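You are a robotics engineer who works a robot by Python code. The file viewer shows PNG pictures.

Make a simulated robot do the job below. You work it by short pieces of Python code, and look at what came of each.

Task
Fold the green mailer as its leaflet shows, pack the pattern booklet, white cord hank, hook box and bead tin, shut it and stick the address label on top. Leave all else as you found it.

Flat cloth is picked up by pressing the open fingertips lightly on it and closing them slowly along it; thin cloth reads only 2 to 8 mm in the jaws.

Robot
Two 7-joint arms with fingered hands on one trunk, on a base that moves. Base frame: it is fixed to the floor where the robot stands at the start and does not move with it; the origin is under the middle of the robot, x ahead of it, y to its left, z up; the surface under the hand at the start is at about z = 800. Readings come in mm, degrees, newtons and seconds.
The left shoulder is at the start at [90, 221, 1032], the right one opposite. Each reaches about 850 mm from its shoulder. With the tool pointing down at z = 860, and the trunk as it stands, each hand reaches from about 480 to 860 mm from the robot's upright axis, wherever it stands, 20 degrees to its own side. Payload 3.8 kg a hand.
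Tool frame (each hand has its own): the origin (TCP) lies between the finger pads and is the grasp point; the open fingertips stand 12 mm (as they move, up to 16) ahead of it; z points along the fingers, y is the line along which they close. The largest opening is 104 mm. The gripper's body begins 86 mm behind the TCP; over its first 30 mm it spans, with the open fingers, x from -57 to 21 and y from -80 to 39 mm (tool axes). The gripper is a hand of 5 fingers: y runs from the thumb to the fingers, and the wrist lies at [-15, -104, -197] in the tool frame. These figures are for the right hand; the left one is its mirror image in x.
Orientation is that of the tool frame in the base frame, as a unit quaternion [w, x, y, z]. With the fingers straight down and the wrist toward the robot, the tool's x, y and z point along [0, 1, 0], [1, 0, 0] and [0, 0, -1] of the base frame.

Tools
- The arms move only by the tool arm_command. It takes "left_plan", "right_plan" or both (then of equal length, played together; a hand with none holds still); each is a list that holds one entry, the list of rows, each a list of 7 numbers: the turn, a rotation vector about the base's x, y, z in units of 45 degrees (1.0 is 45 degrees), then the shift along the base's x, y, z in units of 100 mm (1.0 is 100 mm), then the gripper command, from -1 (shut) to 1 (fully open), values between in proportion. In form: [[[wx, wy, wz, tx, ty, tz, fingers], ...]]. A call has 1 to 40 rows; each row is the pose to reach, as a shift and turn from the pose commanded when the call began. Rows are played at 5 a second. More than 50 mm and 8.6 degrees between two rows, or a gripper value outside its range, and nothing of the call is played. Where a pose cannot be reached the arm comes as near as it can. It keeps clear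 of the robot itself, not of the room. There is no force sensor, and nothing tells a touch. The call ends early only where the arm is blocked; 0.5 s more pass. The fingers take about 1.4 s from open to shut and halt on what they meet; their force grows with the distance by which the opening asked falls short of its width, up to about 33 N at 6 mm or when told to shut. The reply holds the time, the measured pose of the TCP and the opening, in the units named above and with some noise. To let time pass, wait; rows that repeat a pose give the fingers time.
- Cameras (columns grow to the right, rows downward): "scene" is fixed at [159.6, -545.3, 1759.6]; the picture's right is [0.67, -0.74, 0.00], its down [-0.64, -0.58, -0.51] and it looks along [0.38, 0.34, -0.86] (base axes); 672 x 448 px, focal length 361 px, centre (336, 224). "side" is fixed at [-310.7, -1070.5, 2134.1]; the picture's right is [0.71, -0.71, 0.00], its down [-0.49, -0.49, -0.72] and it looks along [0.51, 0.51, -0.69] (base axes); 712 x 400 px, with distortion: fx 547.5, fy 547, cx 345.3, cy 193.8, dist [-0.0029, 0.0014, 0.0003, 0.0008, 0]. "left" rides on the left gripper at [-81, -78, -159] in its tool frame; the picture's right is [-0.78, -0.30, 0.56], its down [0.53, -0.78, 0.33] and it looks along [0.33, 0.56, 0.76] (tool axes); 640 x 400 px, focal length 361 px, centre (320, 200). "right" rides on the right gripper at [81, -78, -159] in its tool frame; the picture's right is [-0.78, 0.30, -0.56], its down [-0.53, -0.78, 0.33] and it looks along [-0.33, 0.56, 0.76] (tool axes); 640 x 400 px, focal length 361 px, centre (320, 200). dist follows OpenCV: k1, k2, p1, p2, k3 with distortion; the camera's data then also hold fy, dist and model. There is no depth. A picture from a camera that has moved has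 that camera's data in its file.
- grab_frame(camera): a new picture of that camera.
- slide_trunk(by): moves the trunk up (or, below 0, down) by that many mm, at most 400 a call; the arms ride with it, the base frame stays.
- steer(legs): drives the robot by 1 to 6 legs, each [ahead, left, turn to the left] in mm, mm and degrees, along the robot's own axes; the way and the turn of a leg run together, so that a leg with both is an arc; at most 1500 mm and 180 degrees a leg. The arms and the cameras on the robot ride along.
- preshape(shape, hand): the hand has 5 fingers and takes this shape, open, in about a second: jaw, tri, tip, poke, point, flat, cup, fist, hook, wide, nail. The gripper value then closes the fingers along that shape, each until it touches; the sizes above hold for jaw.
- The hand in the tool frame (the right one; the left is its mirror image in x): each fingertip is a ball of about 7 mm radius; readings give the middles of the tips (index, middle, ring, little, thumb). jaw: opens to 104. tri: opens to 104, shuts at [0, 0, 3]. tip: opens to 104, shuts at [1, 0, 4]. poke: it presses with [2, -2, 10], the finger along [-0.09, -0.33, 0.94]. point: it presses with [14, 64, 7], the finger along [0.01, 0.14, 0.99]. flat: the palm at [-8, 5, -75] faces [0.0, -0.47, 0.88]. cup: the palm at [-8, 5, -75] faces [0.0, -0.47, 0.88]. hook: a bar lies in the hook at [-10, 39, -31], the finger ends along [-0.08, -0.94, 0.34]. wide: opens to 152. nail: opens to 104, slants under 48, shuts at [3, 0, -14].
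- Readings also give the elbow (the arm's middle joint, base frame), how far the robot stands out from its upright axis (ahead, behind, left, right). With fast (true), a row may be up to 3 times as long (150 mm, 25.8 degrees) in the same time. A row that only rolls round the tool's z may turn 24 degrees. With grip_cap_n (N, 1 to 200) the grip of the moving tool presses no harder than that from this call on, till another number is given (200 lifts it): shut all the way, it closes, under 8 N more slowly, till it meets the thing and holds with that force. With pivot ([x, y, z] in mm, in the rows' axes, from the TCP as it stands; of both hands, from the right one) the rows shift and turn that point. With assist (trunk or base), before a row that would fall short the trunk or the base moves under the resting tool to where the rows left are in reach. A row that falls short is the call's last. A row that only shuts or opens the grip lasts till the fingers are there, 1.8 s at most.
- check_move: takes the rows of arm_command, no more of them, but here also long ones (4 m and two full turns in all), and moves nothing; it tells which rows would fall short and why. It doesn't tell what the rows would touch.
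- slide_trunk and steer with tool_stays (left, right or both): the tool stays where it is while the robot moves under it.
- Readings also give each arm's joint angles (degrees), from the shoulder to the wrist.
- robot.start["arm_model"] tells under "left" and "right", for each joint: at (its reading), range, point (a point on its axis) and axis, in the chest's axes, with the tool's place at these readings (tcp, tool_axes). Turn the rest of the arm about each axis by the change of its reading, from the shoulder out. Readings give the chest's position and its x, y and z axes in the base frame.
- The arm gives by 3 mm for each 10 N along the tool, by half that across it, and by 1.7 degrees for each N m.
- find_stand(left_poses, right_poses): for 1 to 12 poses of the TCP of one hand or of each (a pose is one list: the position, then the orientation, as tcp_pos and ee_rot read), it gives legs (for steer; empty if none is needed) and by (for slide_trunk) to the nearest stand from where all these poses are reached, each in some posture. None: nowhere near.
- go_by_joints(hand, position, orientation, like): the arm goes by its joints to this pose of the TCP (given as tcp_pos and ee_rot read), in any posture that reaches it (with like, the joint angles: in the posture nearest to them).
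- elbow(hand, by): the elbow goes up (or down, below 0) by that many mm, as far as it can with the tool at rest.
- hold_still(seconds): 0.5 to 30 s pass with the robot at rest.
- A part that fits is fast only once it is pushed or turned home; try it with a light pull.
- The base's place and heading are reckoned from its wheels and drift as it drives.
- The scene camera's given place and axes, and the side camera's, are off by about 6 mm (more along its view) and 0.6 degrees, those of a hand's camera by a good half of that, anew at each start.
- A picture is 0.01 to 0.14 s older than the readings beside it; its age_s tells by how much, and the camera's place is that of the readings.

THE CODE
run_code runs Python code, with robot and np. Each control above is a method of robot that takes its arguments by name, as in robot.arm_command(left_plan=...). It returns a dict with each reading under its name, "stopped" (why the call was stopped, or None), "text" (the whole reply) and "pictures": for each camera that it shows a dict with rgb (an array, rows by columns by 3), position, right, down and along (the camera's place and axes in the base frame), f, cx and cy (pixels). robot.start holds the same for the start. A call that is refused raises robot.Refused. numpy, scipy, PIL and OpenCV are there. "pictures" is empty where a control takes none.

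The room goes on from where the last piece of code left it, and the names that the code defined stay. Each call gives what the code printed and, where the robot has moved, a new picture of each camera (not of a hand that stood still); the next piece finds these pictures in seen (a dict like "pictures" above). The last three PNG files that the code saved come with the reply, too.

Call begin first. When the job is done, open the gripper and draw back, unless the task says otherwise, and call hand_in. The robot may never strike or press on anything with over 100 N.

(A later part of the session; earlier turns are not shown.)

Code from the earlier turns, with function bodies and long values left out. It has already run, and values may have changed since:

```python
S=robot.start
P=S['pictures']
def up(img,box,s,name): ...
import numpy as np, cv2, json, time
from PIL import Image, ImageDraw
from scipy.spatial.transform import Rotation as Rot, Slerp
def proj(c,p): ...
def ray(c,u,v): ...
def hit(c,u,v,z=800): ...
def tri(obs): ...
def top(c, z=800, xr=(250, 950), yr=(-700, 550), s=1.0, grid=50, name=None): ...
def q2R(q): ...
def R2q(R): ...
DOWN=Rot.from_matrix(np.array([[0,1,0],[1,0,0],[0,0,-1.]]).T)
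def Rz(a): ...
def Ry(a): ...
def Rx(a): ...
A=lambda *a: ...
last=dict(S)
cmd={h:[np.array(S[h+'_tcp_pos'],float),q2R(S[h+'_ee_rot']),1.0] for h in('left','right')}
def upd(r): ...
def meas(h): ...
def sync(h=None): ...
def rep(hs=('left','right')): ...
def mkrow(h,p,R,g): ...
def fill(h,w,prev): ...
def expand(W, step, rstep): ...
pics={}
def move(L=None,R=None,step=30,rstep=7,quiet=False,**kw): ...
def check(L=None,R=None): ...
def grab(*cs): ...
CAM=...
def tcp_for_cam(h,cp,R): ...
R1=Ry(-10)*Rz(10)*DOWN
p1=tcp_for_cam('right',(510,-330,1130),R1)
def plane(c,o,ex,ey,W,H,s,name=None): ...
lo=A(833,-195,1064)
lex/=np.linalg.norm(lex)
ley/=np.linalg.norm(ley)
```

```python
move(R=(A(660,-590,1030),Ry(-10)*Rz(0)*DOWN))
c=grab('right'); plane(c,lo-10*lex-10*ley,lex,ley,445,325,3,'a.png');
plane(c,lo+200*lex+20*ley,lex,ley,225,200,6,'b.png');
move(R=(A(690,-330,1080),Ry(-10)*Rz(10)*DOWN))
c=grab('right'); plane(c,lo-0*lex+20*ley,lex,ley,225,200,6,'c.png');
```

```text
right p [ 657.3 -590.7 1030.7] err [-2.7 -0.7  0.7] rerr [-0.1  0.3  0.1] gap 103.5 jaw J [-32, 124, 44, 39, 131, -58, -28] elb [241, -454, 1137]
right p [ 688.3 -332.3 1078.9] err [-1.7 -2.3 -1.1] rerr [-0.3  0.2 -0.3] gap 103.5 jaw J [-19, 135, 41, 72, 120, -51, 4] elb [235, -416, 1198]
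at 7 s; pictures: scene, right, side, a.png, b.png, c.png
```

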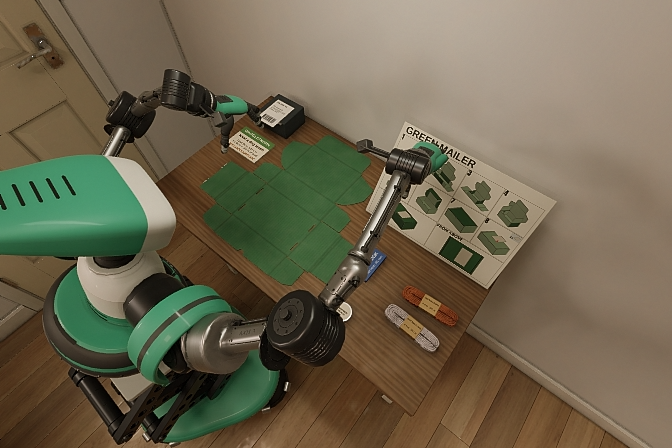

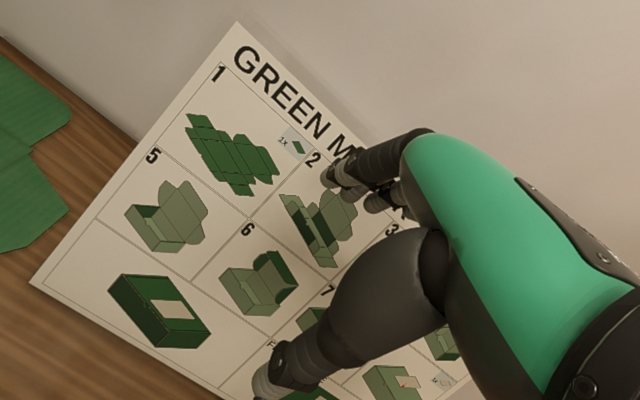

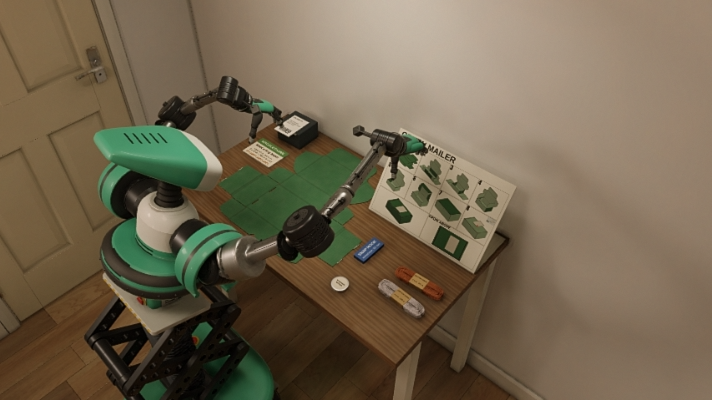

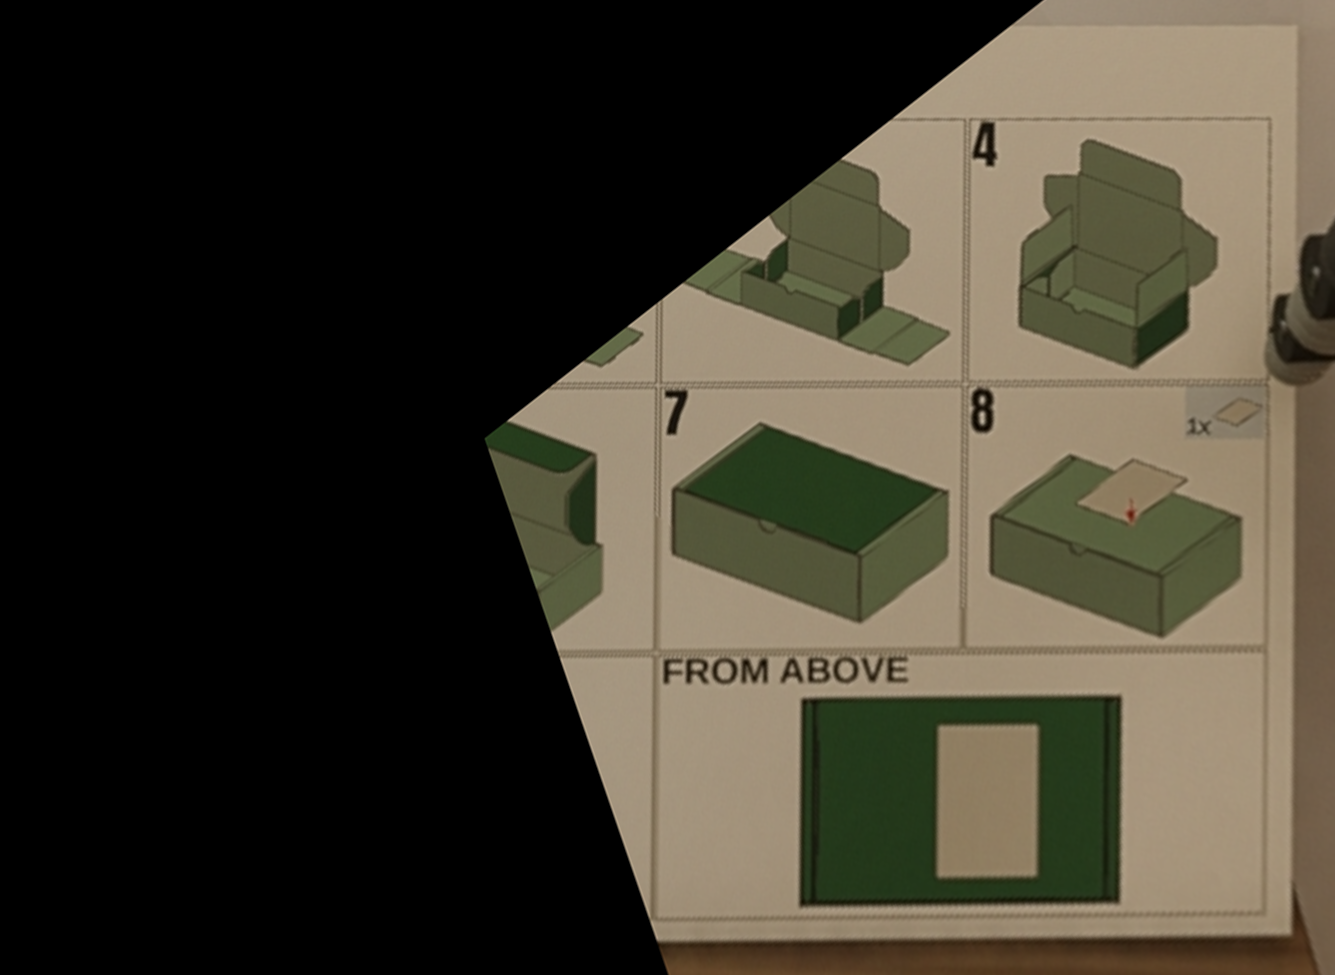

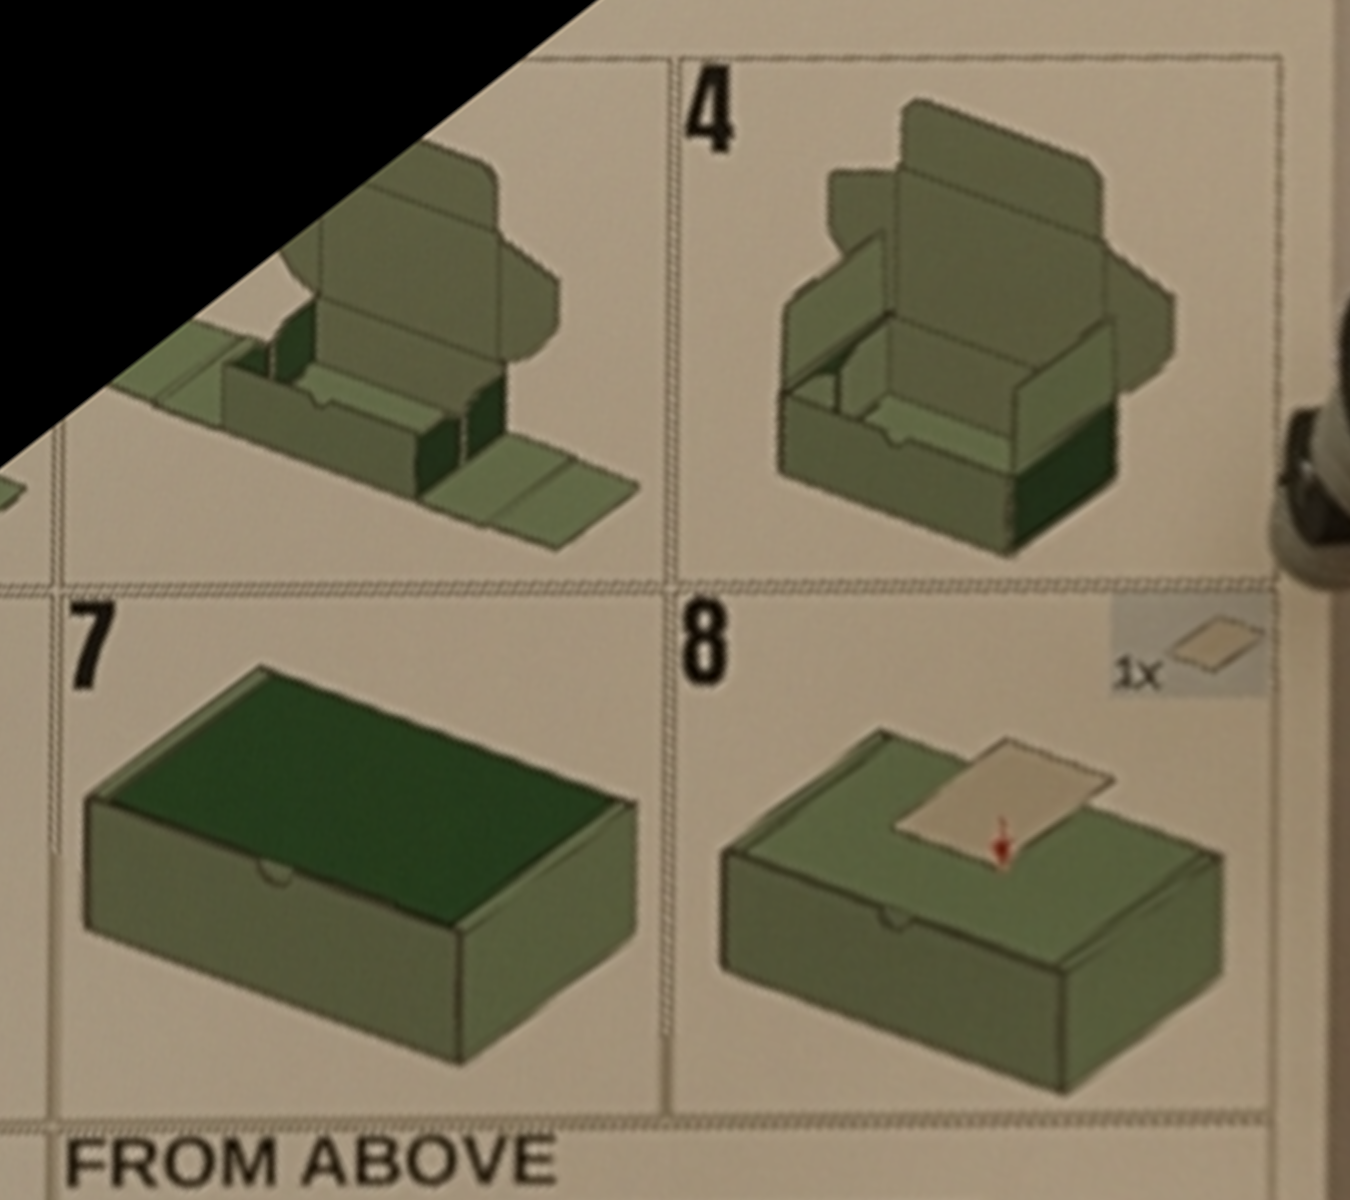

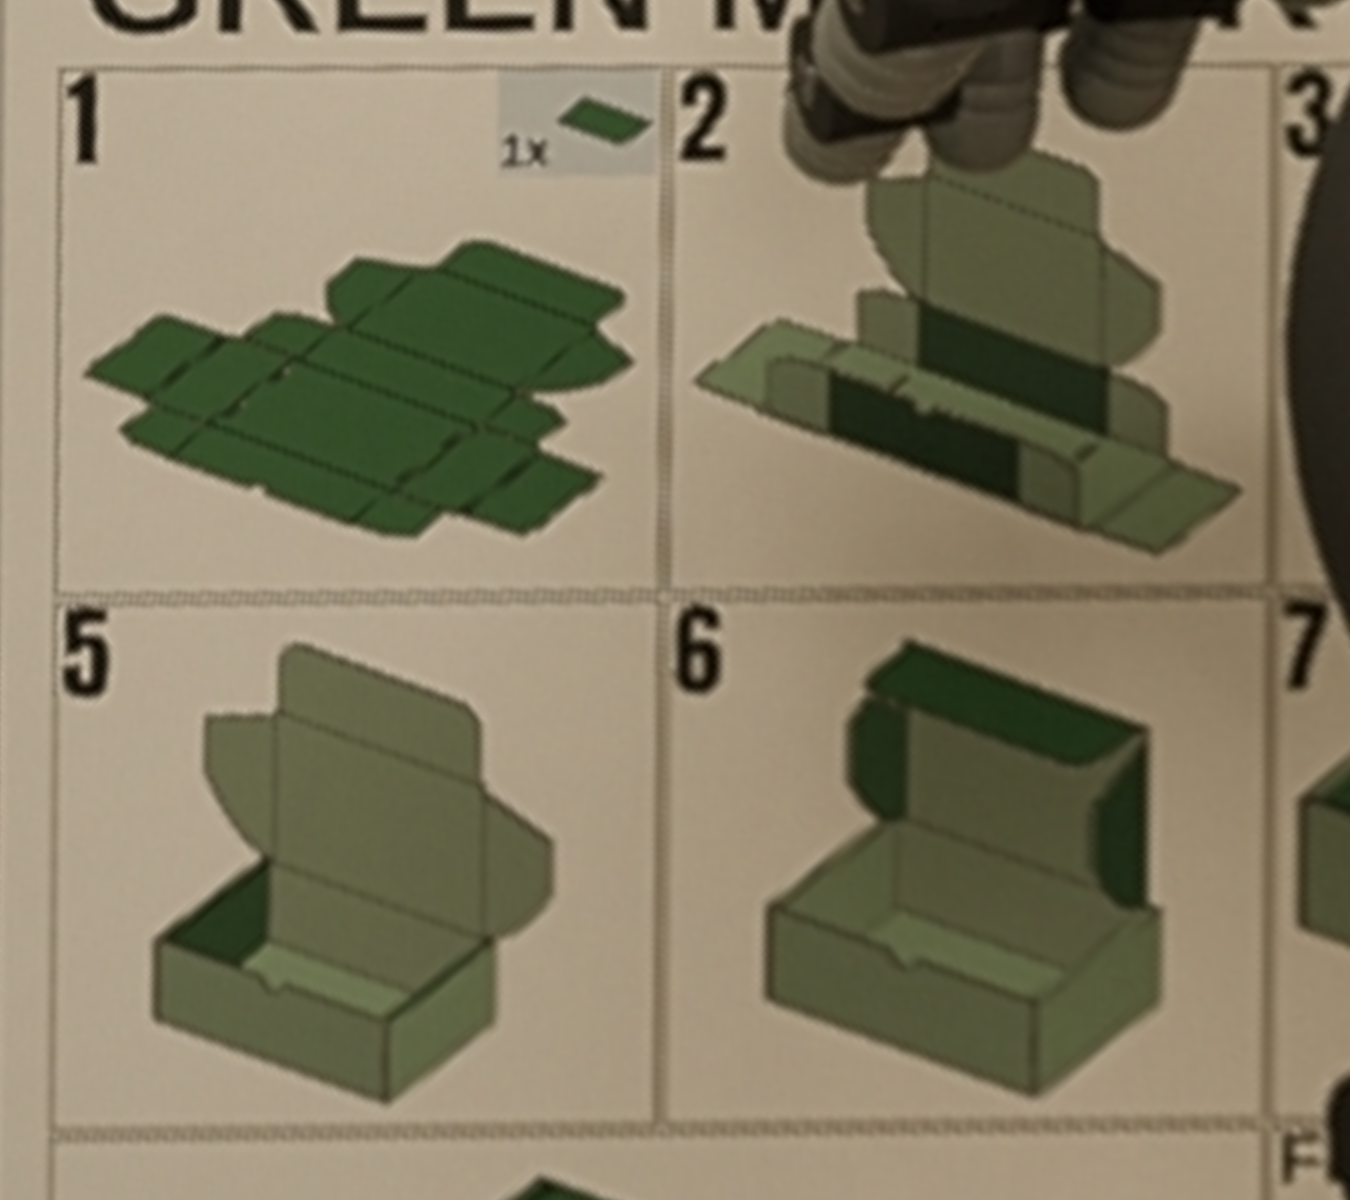

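```python
import copy
views=[]
def snap(h):
    c=grab(h); c=dict(c); c['hand']=h; c['tcp']=meas(h); views.append(c); return c
for h in ('left','right'):
    c=dict(P[h]); c['hand']=h; c['tcp']=(np.array(S[h+'_tcp_pos']),q2R(S[h+'_ee_rot'])); views.append(c)
move(R=(A(560,-330,1060),DOWN),L=(A(520,300,1040),DOWN))
snap('left');snap('right')
move(R=(A(470,-200,960),Rz(20)*DOWN),L=(A(470,200,960),Rz(-20)*DOWN))
snap('left');snap('right')
top(views[-1],name='a.png',s=2,xr=(250,900),yr=(-350,350));top(views[-2],name='b.png',s=2,xr=(250,900),yr=(-350,350));
```

```text
left p [ 519.7  300.3 1041. ] err [-0.3  0.3  1. ] rerr [-0.1 -0.1 -0.2] gap 103.8 jaw J [114, 72, -62, 112, 82, -93, 38] elb [204, 494, 1058]
right p [ 557.4 -330.  1061.8] err [-2.6  0.   1.8] rerr [ 0. -0.  0.] gap 103.5 jaw J [6, 125, 28, 100, 111, -64, 26] elb [146, -457, 1200]
left p [471.4 200.2 958.8] err [ 1.4  0.2 -1.2] rerr [ 0.2 -0.1  0.2] gap 103.8 jaw J [104, 75, -63, 131, 83, -79, 37] elb [195, 496, 1043]
right p [ 467.5 -201.3  961.8] err [-2.5 -1.3  1.8] rerr [-0.4  0.2 -0. ] gap 103.5 jaw J [9, 118, 25, 131, 101, -52, 35] elb [133, -473, 1180]
at 11 s; pictures: scene, right, left, side, a.png, b.png
```

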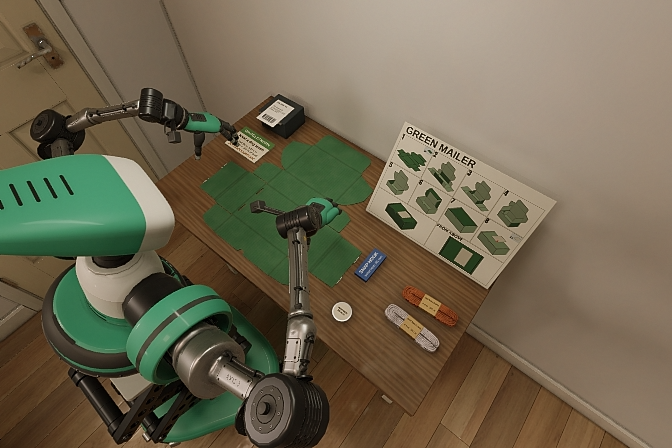

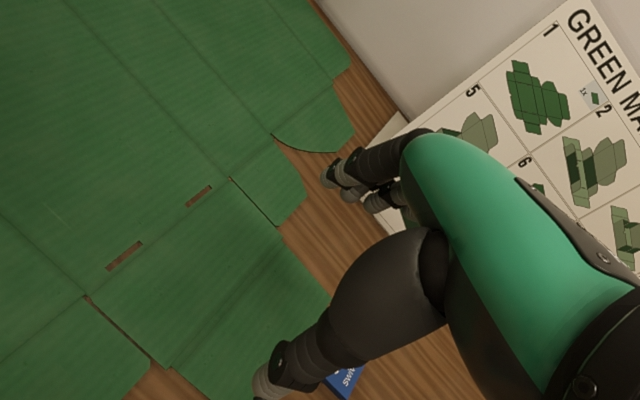

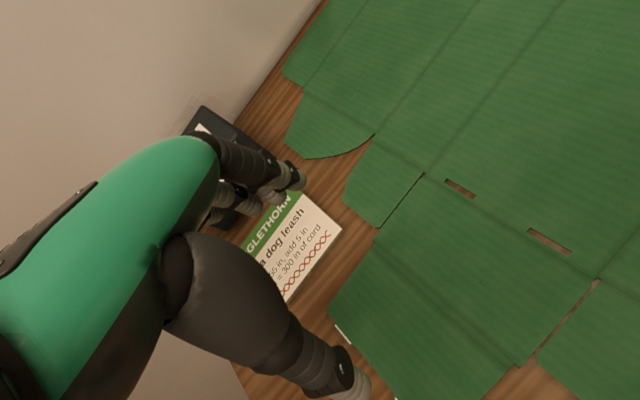

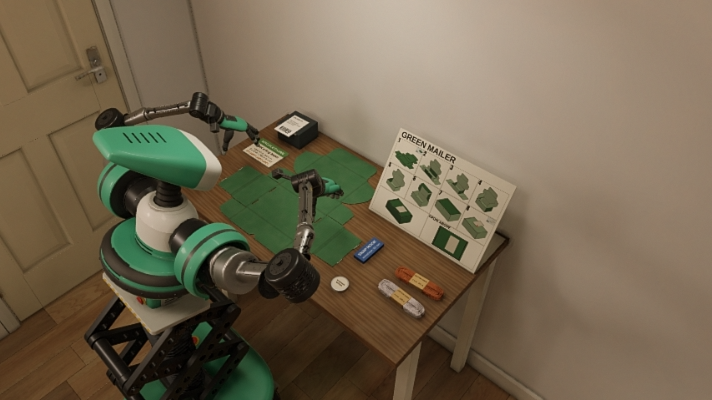

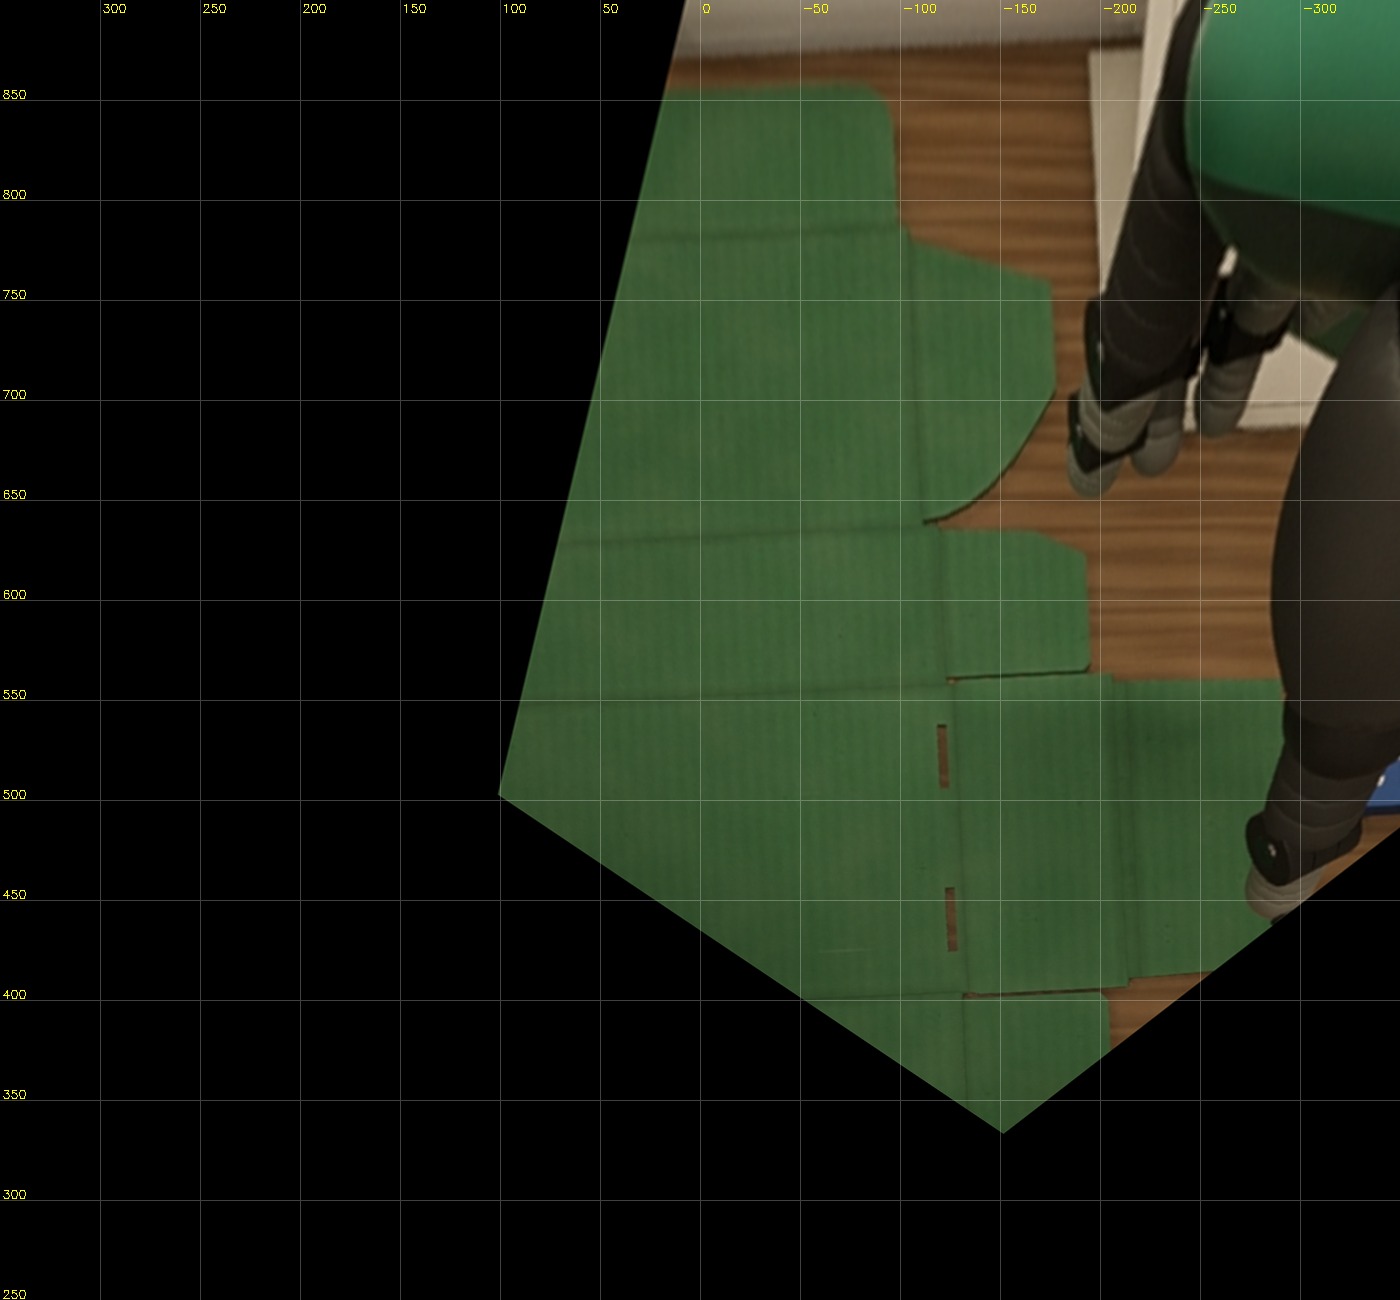

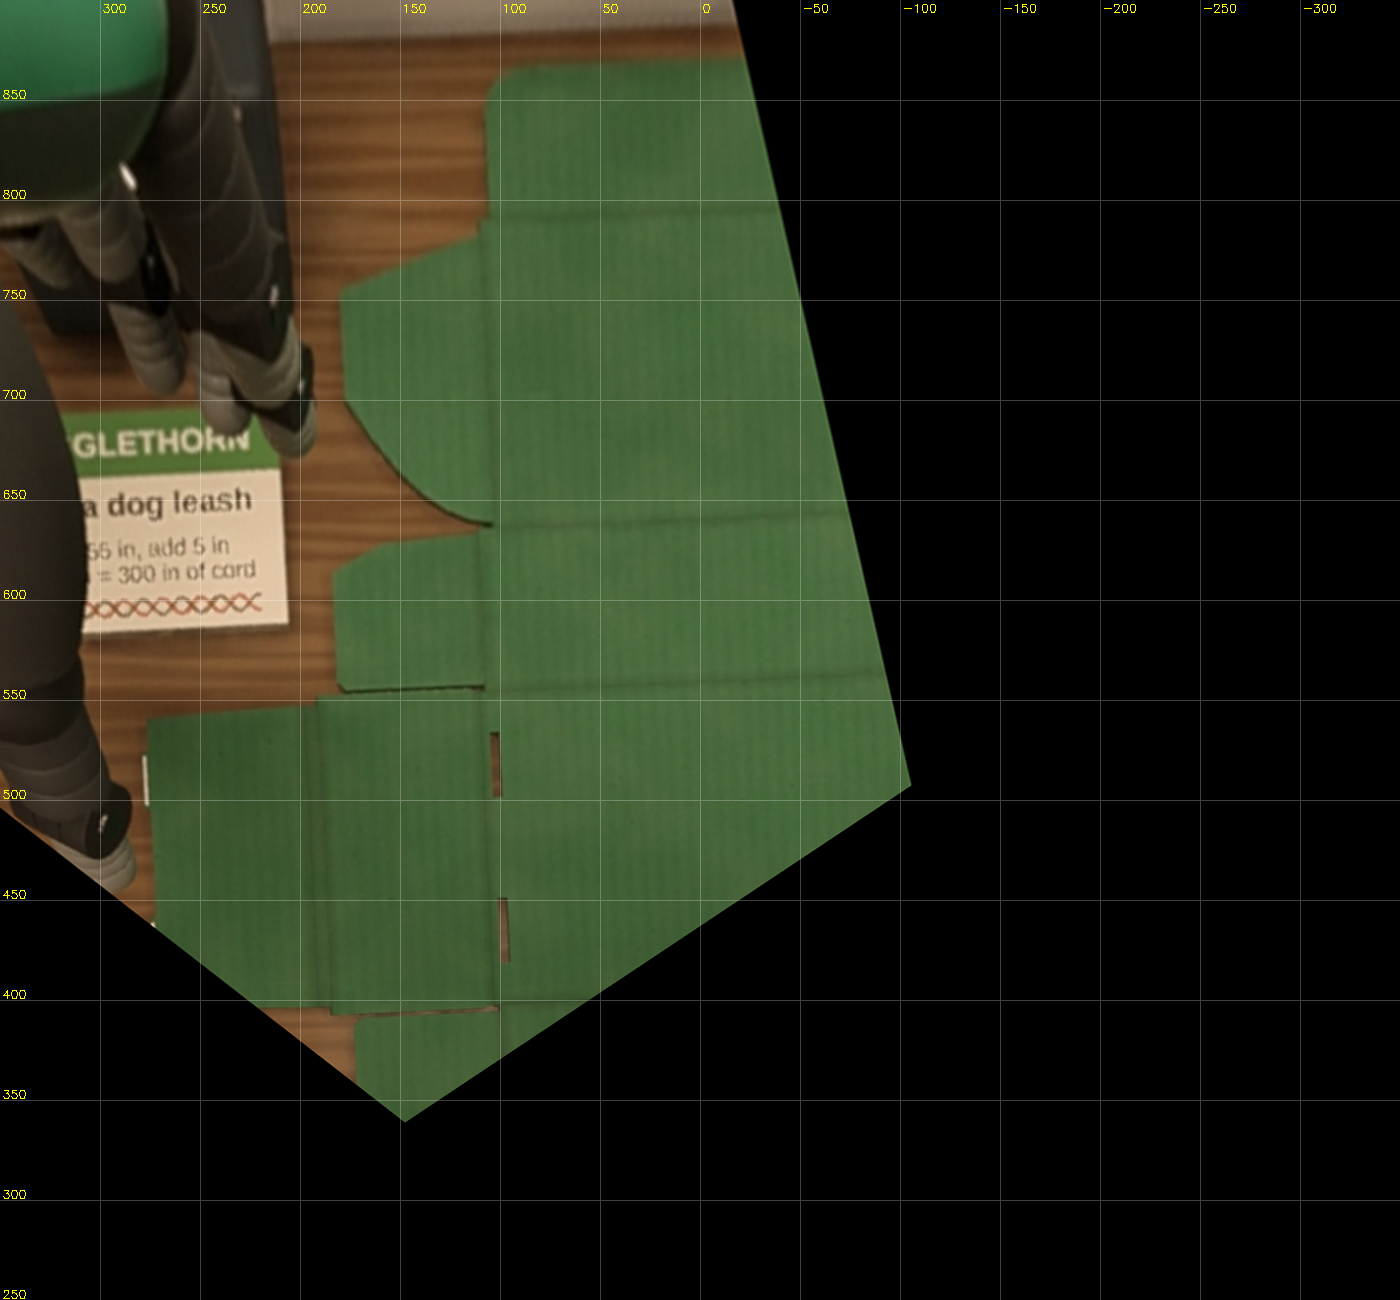

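```python
seq=[((A(400,-200,960),Rz(50)*DOWN),(A(420,330,960),Rz(-50)*DOWN)),
     ((A(430,-330,1000),Rz(70)*DOWN),(A(430,180,960),Rz(-70)*DOWN)),
     ((A(520,-260,980),Rz(45)*Ry(25)*DOWN),(A(520,260,980),Rz(-45)*Ry(25)*DOWN)),
     ((A(640,-150,1000),Rz(10)*Ry(20)*DOWN),(A(600,340,1000),Rz(-10)*Ry(10)*DOWN)),
     ((A(520,-380,980),Rz(0)*DOWN),(A(640,120,1000),Rz(-10)*Ry(20)*DOWN)),
     ((A(520,-80,1000),Rz(0)*DOWN),(A(560,400,1000),Rz(-30)*DOWN))]
for r,l in seq:
    ok=move(L=l,R=r)
    if not ok: break
    robot.hold_still(seconds=0.5)
    snap('left');snap('right')
ims=[cv2.resize(v['rgb'],(400,250)) for v in views]
while len(ims)%4: ims.append(ims[0]*0)
Image.fromarray(np.vstack([np.hstack(ims[i:i+4]) for i in range(0,len(ims),4)])).save('a.png')
```

```text
left p [422.2 330.4 962.3] err [2.2 0.4 2.3] rerr [-0.1  0.1 -0. ] gap 103.8 jaw J [101, 99, -61, 120, 119, -76, -26] elb [72, 513, 1046]
right p [ 400.8 -199.2  962. ] err [0.8 0.8 2. ] rerr [-0.1 -0.1  0.1] gap 103.5 jaw J [20, 96, 22, 135, 114, -67, -1] elb [116, -513, 1070]
left p [431.1 180.5 963.6] err [1.1 0.5 3.6] rerr [ 0.1  0.2 -0.1] gap 103.8 jaw J [102, 75, -63, 123, 115, -75, -20] elb [187, 498, 1042]
right p [ 429.2 -329.8 1001.1] err [-0.8  0.2  1.1] rerr [-0.4 -0.1  0.2] gap 103.5 jaw J [20, 94, 21, 108, 129, -86, -45] elb [115, -510, 1070]
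left p [519.7 259.7 981.8] err [-0.3 -0.3  1.8] rerr [ 0.  -0.   0.3] gap 103.8 jaw J [116, 56, -74, 94, 98, -101, -5] elb [273, 447, 1070]
right p [ 519.8 -259.7  982.5] err [-0.2  0.3  2.5] rerr [ 0.   0.1 -0.1] gap 103.5 jaw J [-12, 138, 33, 94, 135, -72, -19] elb [222, -406, 1222]
left p [ 599.9  340.9 1001.3] err [-0.1  0.9  1.3] rerr [-0.  -0.3 -0.1] gap 103.8 jaw J [119, 61, -76, 84, 87, -89, 13] elb [252, 463, 1071]
right p [ 624.3 -166.   996.6] err [-15.7 -16.   -3.4] rerr [-0.3  0.7  3.7] gap 103.5 jaw J [-55, 147, 93, 69, 93, -93, 23] elb [337, -357, 1112]
left p [ 640.9  119.3 1001.6] err [ 0.9 -0.7  1.6] rerr [ 0.1 -0.1  0. ] gap 103.8 jaw J [119, 24, -77, 62, 84, -96, 28] elb [360, 311, 1101]
right p [ 505.4 -396.3  976.5] err [-14.6 -16.3  -3.5] rerr [-1.3  0.6  3.7] gap 103.5 jaw J [-42, 90, 83, 113, 86, -78, 19] elb [115, -514, 1047]
left p [ 561.8  398.5 1002.2] err [ 1.8 -1.5  2.2] rerr [-0.  -0.  -0.1] gap 103.8 jaw J [108, 76, -65, 88, 100, -81, -16] elb [187, 495, 1051]
right p [504.4 -94.5 998.5] err [-15.6 -14.5  -1.5] rerr [-1.2  0.7  3.6] gap 103.5 jaw J [-43, 133, 86, 118, 83, -84, 68] elb [282, -413, 1147]
at 29 s; pictures: scene, right, left, side, a.png
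```

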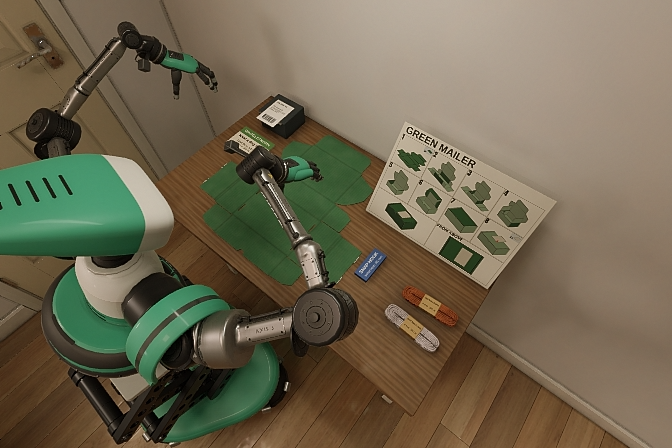

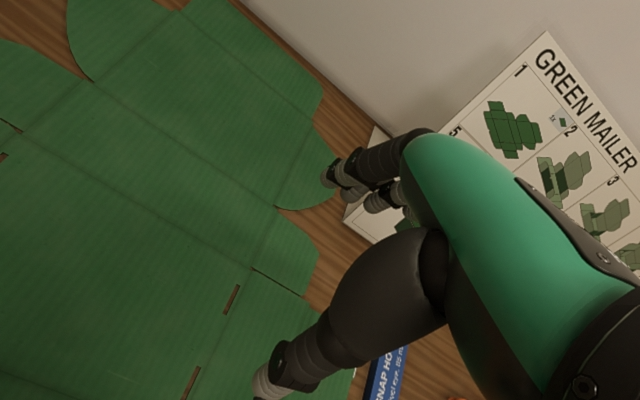

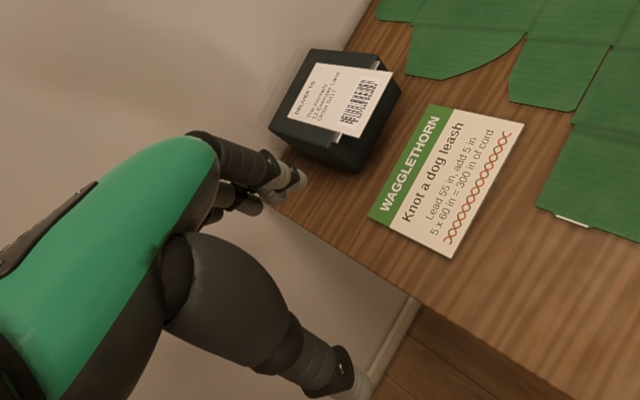

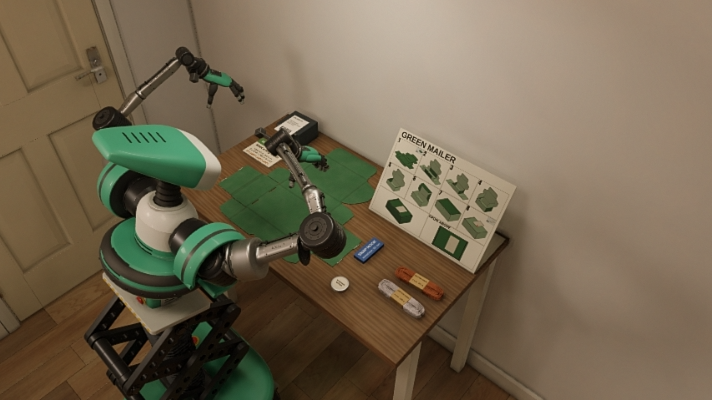

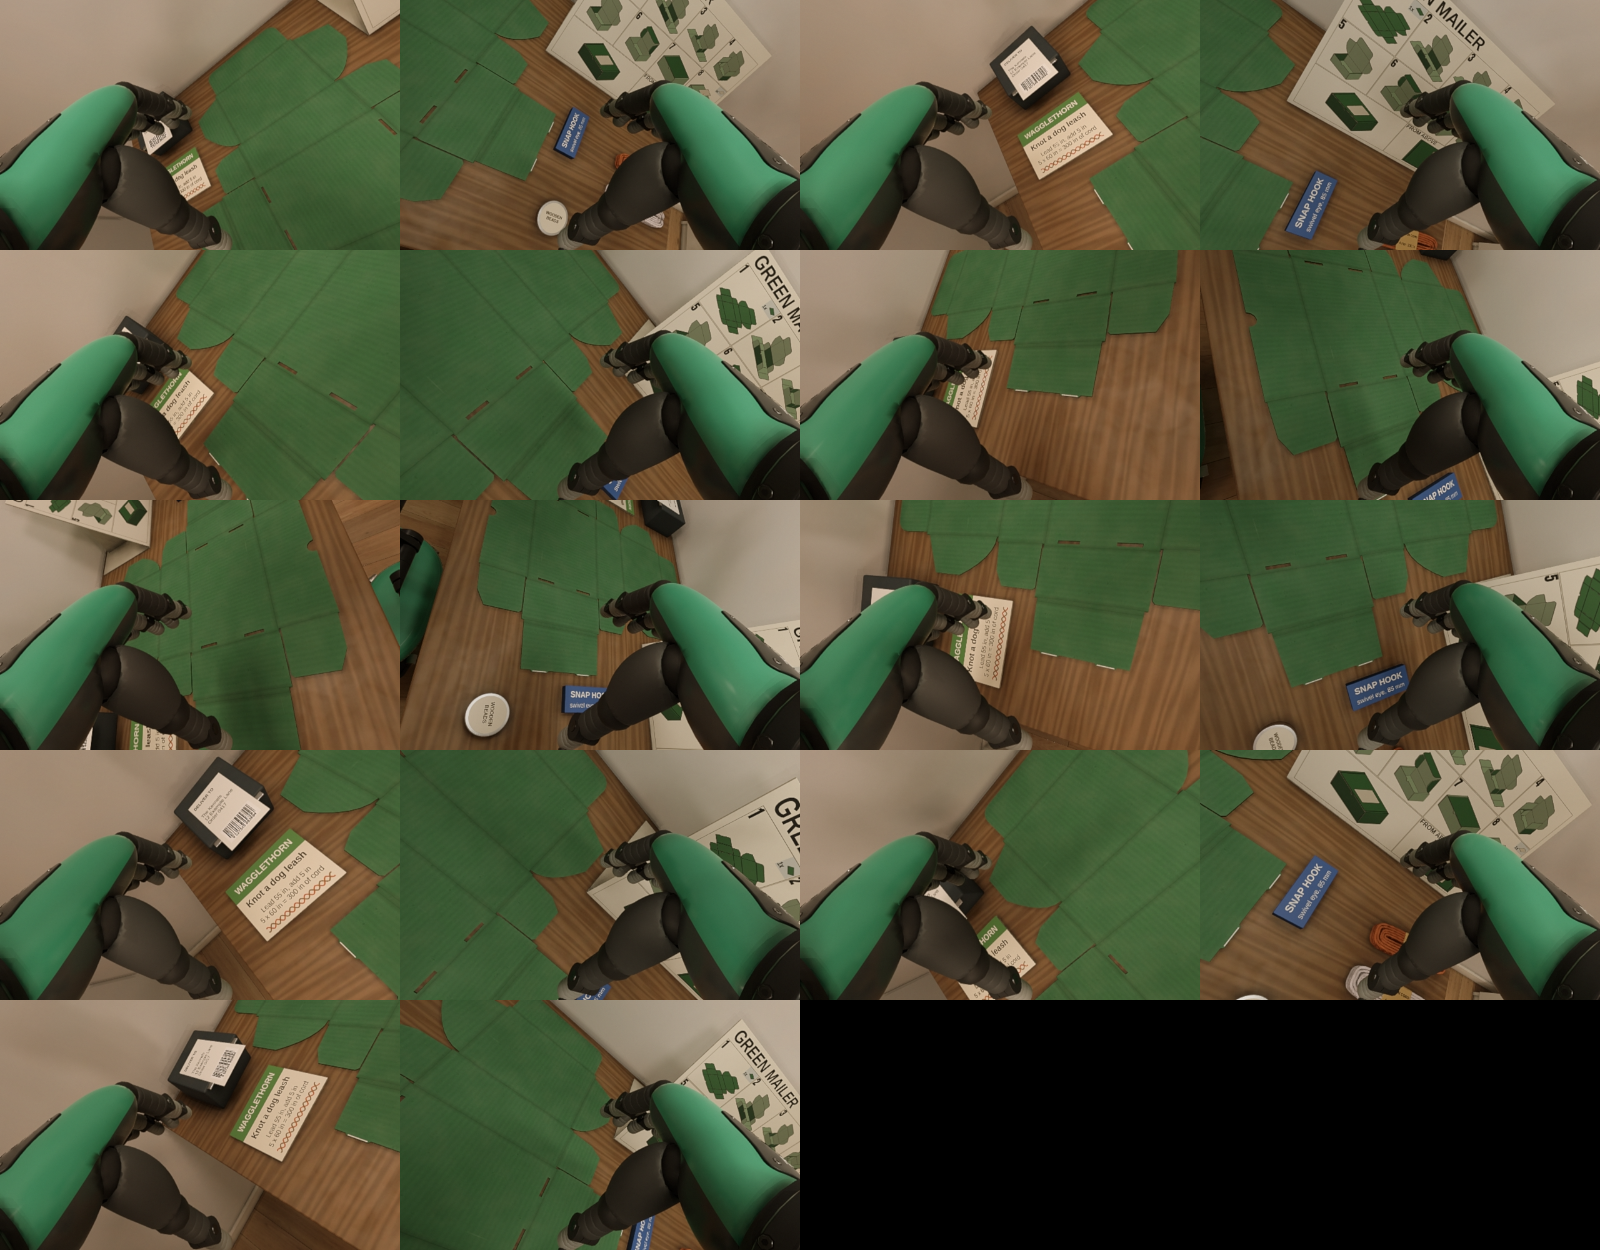

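```python
sync()
print(last['text'][:1500])
scene0=grab('scene'); side0=grab('side')
scene0=dict(scene0);side0=dict(side0)
# approx key points (x,y) on the blank, seen in right camera frame estimates
KP={'slotRb':(522,-121),'slotRf':(440,-125),'slotLb':(512,104),'slotLf':(430,100),
'dustRnotch':(637,-114),'dustLnotch':(627,108),'dustR1':(759,-175),'dustR2':(705,-178),'dustL1':(745,181),'dustL2':(692,178),
'earRb':(622,-193),'earLb':(606,185),'earRb2':(564,-197),'earLb2':(547,185),'inRb':(560,-292),'inRf':(418,-298),'inLb':(534,276),'inLf':(391,269),
'earRf':(405,-205),'earLf':(388,174),'tuckR':(785,-100),'tuckL':(778,108),'notch':(330,-18),'earRf2':(345,-207),'earLf2':(328,170),'tuckR2':(853,-91),'tuckL2':(847,103)}
def gimg(rgb):
    f=rgb.astype(np.float32); return (f[...,1]-f[...,0])/(f[...,1]+f[...,0]+10)
def handmask(c):
    m=np.ones(c['rgb'].shape[:2],np.uint8)*255
    if 'hand' in c:
        poly=np.array([(312,160),(420,118),(520,165),(640,240),(640,400),(243,400),(248,360),(320,295),(365,235),(320,200)])
        if c['hand']=='left': poly=np.stack([626-poly[:,0],poly[:,1]],1); poly[poly[:,0]<0,0]=0
        cv2.fillPoly(m,[poly.astype(np.int32)],0); m=cv2.erode(m,np.ones((9,9)))
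    return m
def patch(c,x,y,r,z=802,s=2):
    a=(np.arange(-r*s,r*s+1))/s
    XX,YY=np.meshgrid(x-a,y-a,indexing='ij'); pts=np.stack([XX,YY,XX*0+z],-1)
    uv=proj(c,pts).astype(np.float32)
    g=cv2.remap(gimg(c['rgb']),uv[...,0]-.5,uv[...,1]-.5,cv2.INTER_LINEAR)
    m=cv2.remap(handmask(c),uv[...,0]-.5,uv[...,1]-.5,cv2.INTER_NEAREST)
    return g,m
allv=views+[scene0,side0]
obs=[]
for name,(x,y) in KP.items():
    rr=20 if 'slot' in name else 14
    cand=[i for i,c in enumerate(allv) if (patch(c,x,y,rr+8)[1]>0).mean()>.99]
    if len(cand)<2: print(name,'few');continue
    rc=[i for i in cand if allv[i].get('hand')=='right'] or cand
    ref=min(rc,key=lambda i:np.linalg.norm(allv[i]['position']-[x,y,802]))
    if np.linalg.norm(allv[ref]['position']-[x,y,802])>520: ref=min(cand,key=lambda i:np.linalg.norm(allv[i]['position']-[x,y,802]))
    T=patch(allv[ref],x,y,rr)[0]; T=cv2.GaussianBlur(T,(0,0),1.5)
    out=[]
    for i in cand:
        G=cv2.GaussianBlur(patch(allv[i],x,y,rr+16)[0],(0,0),1.5)
        m=cv2.matchTemplate(G,T,cv2.TM_CCOEFF_NORMED); _,mx,_,(q,r)=cv2.minMaxLoc(m)
        if mx<.85 or q in(0,m.shape[1]-1) or r in(0,m.shape[0]-1): continue
        dq=.5*(m[r,q-1]-m[r,q+1])/(m[r,q-1]-2*mx+m[r,q+1]); dr=.5*(m[r-1,q]-m[r+1,q])/(m[r-1,q]-2*mx+m[r+1,q])
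        px=x-(r+dr-32)/2; py=y-(q+dq-32)/2
        obs.append((name,i,proj(allv[i],[px,py,802]))); out.append(i)
    print(name,ref,out)
```

```text
taken
slotRb 5 [1, 5, 8, 11, 13, 17]
slotRf 5 [5, 7, 8, 9, 11]
slotLb 7 [0, 4, 6, 7, 8, 9, 10, 14]
slotLf 4 [4, 6, 8, 10]
dustRnotch 13 [0, 1, 5, 8, 11, 13, 17, 18]
dustLnotch 17 [0, 2, 4, 6, 7, 9, 10, 14, 16, 17]
dustR1 3 [0, 1, 3, 18]
dustR2 3 [0, 1, 3, 8, 18, 19]
dustL1 12 [2, 7, 9, 12, 16, 18]
dustL2 12 [0, 2, 7, 9, 12, 14, 16, 18]
earRb 13 [1, 3, 8, 13, 15, 17, 18, 19]
earLb 12 [0, 2, 4, 9, 12, 14, 16, 19]
earRb2 11 [1, 3, 5, 8, 11, 13, 18, 19]
earLb2 4 [2, 4, 6, 10, 14, 16, 19]
inRb 15 [1, 3, 11, 15, 18, 19]
inRf 11 [1, 9, 11, 19]
inLb 12 [2, 6, 10, 12, 16, 18, 19]
inLf 6 [6, 10, 18, 19]
earRf 7 [1, 7, 9, 11]
earLf 8 [6, 8, 10, 18, 19]
tuckR 13 [0, 3, 5, 11, 13, 17, 18, 19]
tuckL 10 [0, 2, 4, 6, 7, 9, 10, 16, 19]
notch 7 [7, 8, 9, 18, 19]
earRf2 7 [1, 7, 9, 18, 19]
earLf2 8 [6, 8, 18, 19]
tuckR2 13 [0, 3, 5, 6, 11, 13, 17, 18, 19]
tuckL2 14 [0, 2, 4, 7, 9, 10, 14, 16, 19]
at 29 s; pictures: none, as the robot has not moved
```

```python
from scipy.optimize import least_squares
names=list(KP); cn=['left','right','scene','side']
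def camname(i): return allv[i].get('hand') or ('scene' if i==18 else 'side')
def corr(c,x):
    M=np.stack([c['right'],c['down'],c['along']],1)
    M2=M@Rot.from_rotvec(x[3:6],degrees=True).as_matrix()
    d=dict(c); d['position']=c['position']+M@x[:3]; d['right'],d['down'],d['along']=M2.T
    return d
def unpack(x):
    return {n:x[6*i:6*i+6] for i,n in enumerate(cn)},x[24],x[25:25+3*len(names)].reshape(-1,3),x[25+3*len(names):].reshape(-1,6)
def res(x):
    C,z0,Pt,V=unpack(x); r=[]
    cams=[corr(corr(c,C[camname(i)]),V[i]) for i,c in enumerate(allv)]
    for n,i,uv in obs:
        p=Pt[names.index(n)]+[0,0,z0]; r+=list((proj(cams[i],p)-uv)/.5)
    for n in cn:
        s=(3.5,.35) if n in('left','right') else (7,.6)
        r+=list(C[n][:3]/s[0])+list(C[n][3:]/s[1])
    r+=list(Pt[:,2]/3.0)
    r+=list((V[:,:3]/.4).ravel())+list((V[:,3:]/.08).ravel())
    return np.array(r)
x0=np.concatenate([np.zeros(24),[802],np.array([[*KP[n],0] for n in names]).ravel(),np.zeros(6*len(allv))])
sol=least_squares(res,x0,loss='soft_l1',max_nfev=30)
C,z0,Pt,V=unpack(sol.x)
print({k:v.round(2) for k,v in C.items()},z0)
for n,p in zip(names,Pt): print(n,(p+[0,0,z0]).round(1))
r=res(sol.x)[:2*len(obs)]*.5; print(np.median(abs(r)),r.std())
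```

```text
{'left': array([ 4.23, -0.87,  1.32, -0.05,  0.38, -0.07]), 'right': array([ 1.86,  0.95,  1.62, -0.16,  0.11,  0.02]), 'scene': array([-1.95,  0.54, -3.95,  0.14,  0.24,  0.3 ]), 'side': array([-0.04, -0.46, -4.85, -0.13,  0.27,  0.05])} 801.5272182907262
slotRb [ 523.7 -123.8  801.1]
slotRf [ 441.6 -127.7  801.8]
slotLb [514.1  99.3 801.4]
slotLf [425.9  95.9 801.1]
dustRnotch [ 637.7 -118.2  800.5]
dustLnotch [628.3 104.4 801.3]
dustR1 [ 758.5 -179.2  801.7]
dustR2 [ 705.1 -182.   801.6]
dustL1 [740.9 178.  801.7]
dustL2 [688.8 175.  801.3]
earRb [ 622.2 -197.5  801.6]
earLb [603.1 181.9 801.8]
earRb2 [ 567.6 -198.3  801.2]
earLb2 [541.  180.3 801.5]
inRb [ 560.4 -295.8  802.4]
inRf [ 421.5 -298.9  802.4]
inLb [531.6 272.5 801.7]
inLf [386.7 266.4 801.2]
earRf [ 406.5 -207.3  802.7]
earLf [382.  173.9 801. ]
tuckR [ 785.7 -104.5  801. ]
tuckL [769.3 107.7 800.7]
notch [332.7 -21.2 802.1]
earRf2 [ 347.  -209.3  802.7]
earLf2 [322.5 169.9 800.9]
tuckR2 [852.8 -95.7 802. ]
tuckL2 [839.8  97.6 801.1]
0.0973378282944708 0.18920700363811951
at 29 s; pictures: none, as the robot has not moved
```

```python
CORR={k:v.copy() for k,v in C.items()}
def fix(c,n): 
    d=corr(c,CORR[n]); 
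    if n in('left','right'): d['hand']=n
    return d
def G(n):
    r=robot.grab_frame(camera=n); upd(r); c=fix(r['pictures'][n],n); pics[n]=r['pictures'][n]; return c
cams=[corr(corr(c,C[camname(i)]),V[i]) for i,c in enumerate(allv)]
def mosaic(cams,o,ang,ur,vr,s,z=801.5,grid=20,name=None):
    H=int((ur[1]-ur[0])*s);W=int((vr[1]-vr[0])*s)
    U=ur[1]-(np.arange(H)+.5)/s; Vv=vr[1]-(np.arange(W)+.5)/s
    UU,VV=np.meshgrid(U,Vv,indexing='ij'); ca,sa=np.cos(np.radians(ang)),np.sin(np.radians(ang))
    pts=np.stack([o[0]+UU*ca-VV*sa,o[1]+UU*sa+VV*ca,UU*0+z],-1)
    acc=np.zeros((H,W,3));ws=np.zeros((H,W))+1e-12
    for c in cams:
        uv=proj(c,pts).astype(np.float32); d=pts-c['position']; dist=np.linalg.norm(d,axis=-1)
        im=cv2.remap(c['rgb'],uv[...,0]-.5,uv[...,1]-.5,cv2.INTER_CUBIC)
        m=cv2.remap(handmask(c),uv[...,0]-.5,uv[...,1]-.5,cv2.INTER_NEAREST)>0
        w=m*(d@c['along']>1)*(300/dist)**10
        acc+=im*w[...,None];ws+=w
    im=np.clip(acc/ws[...,None]*1.3,0,255).astype(np.uint8)
    if grid:
        ov=im.copy()
        for x in np.arange(np.ceil(ur[0]/grid)*grid,ur[1],grid):
            r=int((ur[1]-x)*s); cv2.line(ov,(0,r),(W,r),(255,255,255),1)
            for t in(im,ov): cv2.putText(t,str(int(x)),(2,r-2),0,.4,(255,255,0),1)
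        for y in np.arange(np.ceil(vr[0]/grid)*grid,vr[1],grid):
            q=int((vr[1]-y)*s); cv2.line(ov,(q,0),(q,H),(255,255,255),1)
            for t in(im,ov): cv2.putText(t,str(int(y)),(q+2,12),0,.4,(255,255,0),1)
        im=cv2.addWeighted(im,.82,ov,.18,0)
    if name: Image.fromarray(im).save(name)
    return im
mosaic(cams[:18],(475,-14),2.7,(-200,410),(-310,310),2.3,name='a.png');
mosaic(cams[:18],(475,-14),2.7,(-170,170),(-300,0),4,name='b.png');
mosaic(cams[:18],(475,-14),2.7,(-170,170),(0,300),4,name='c.png');
```

```text
at 29 s; pictures: a.png, b.png, c.png
```

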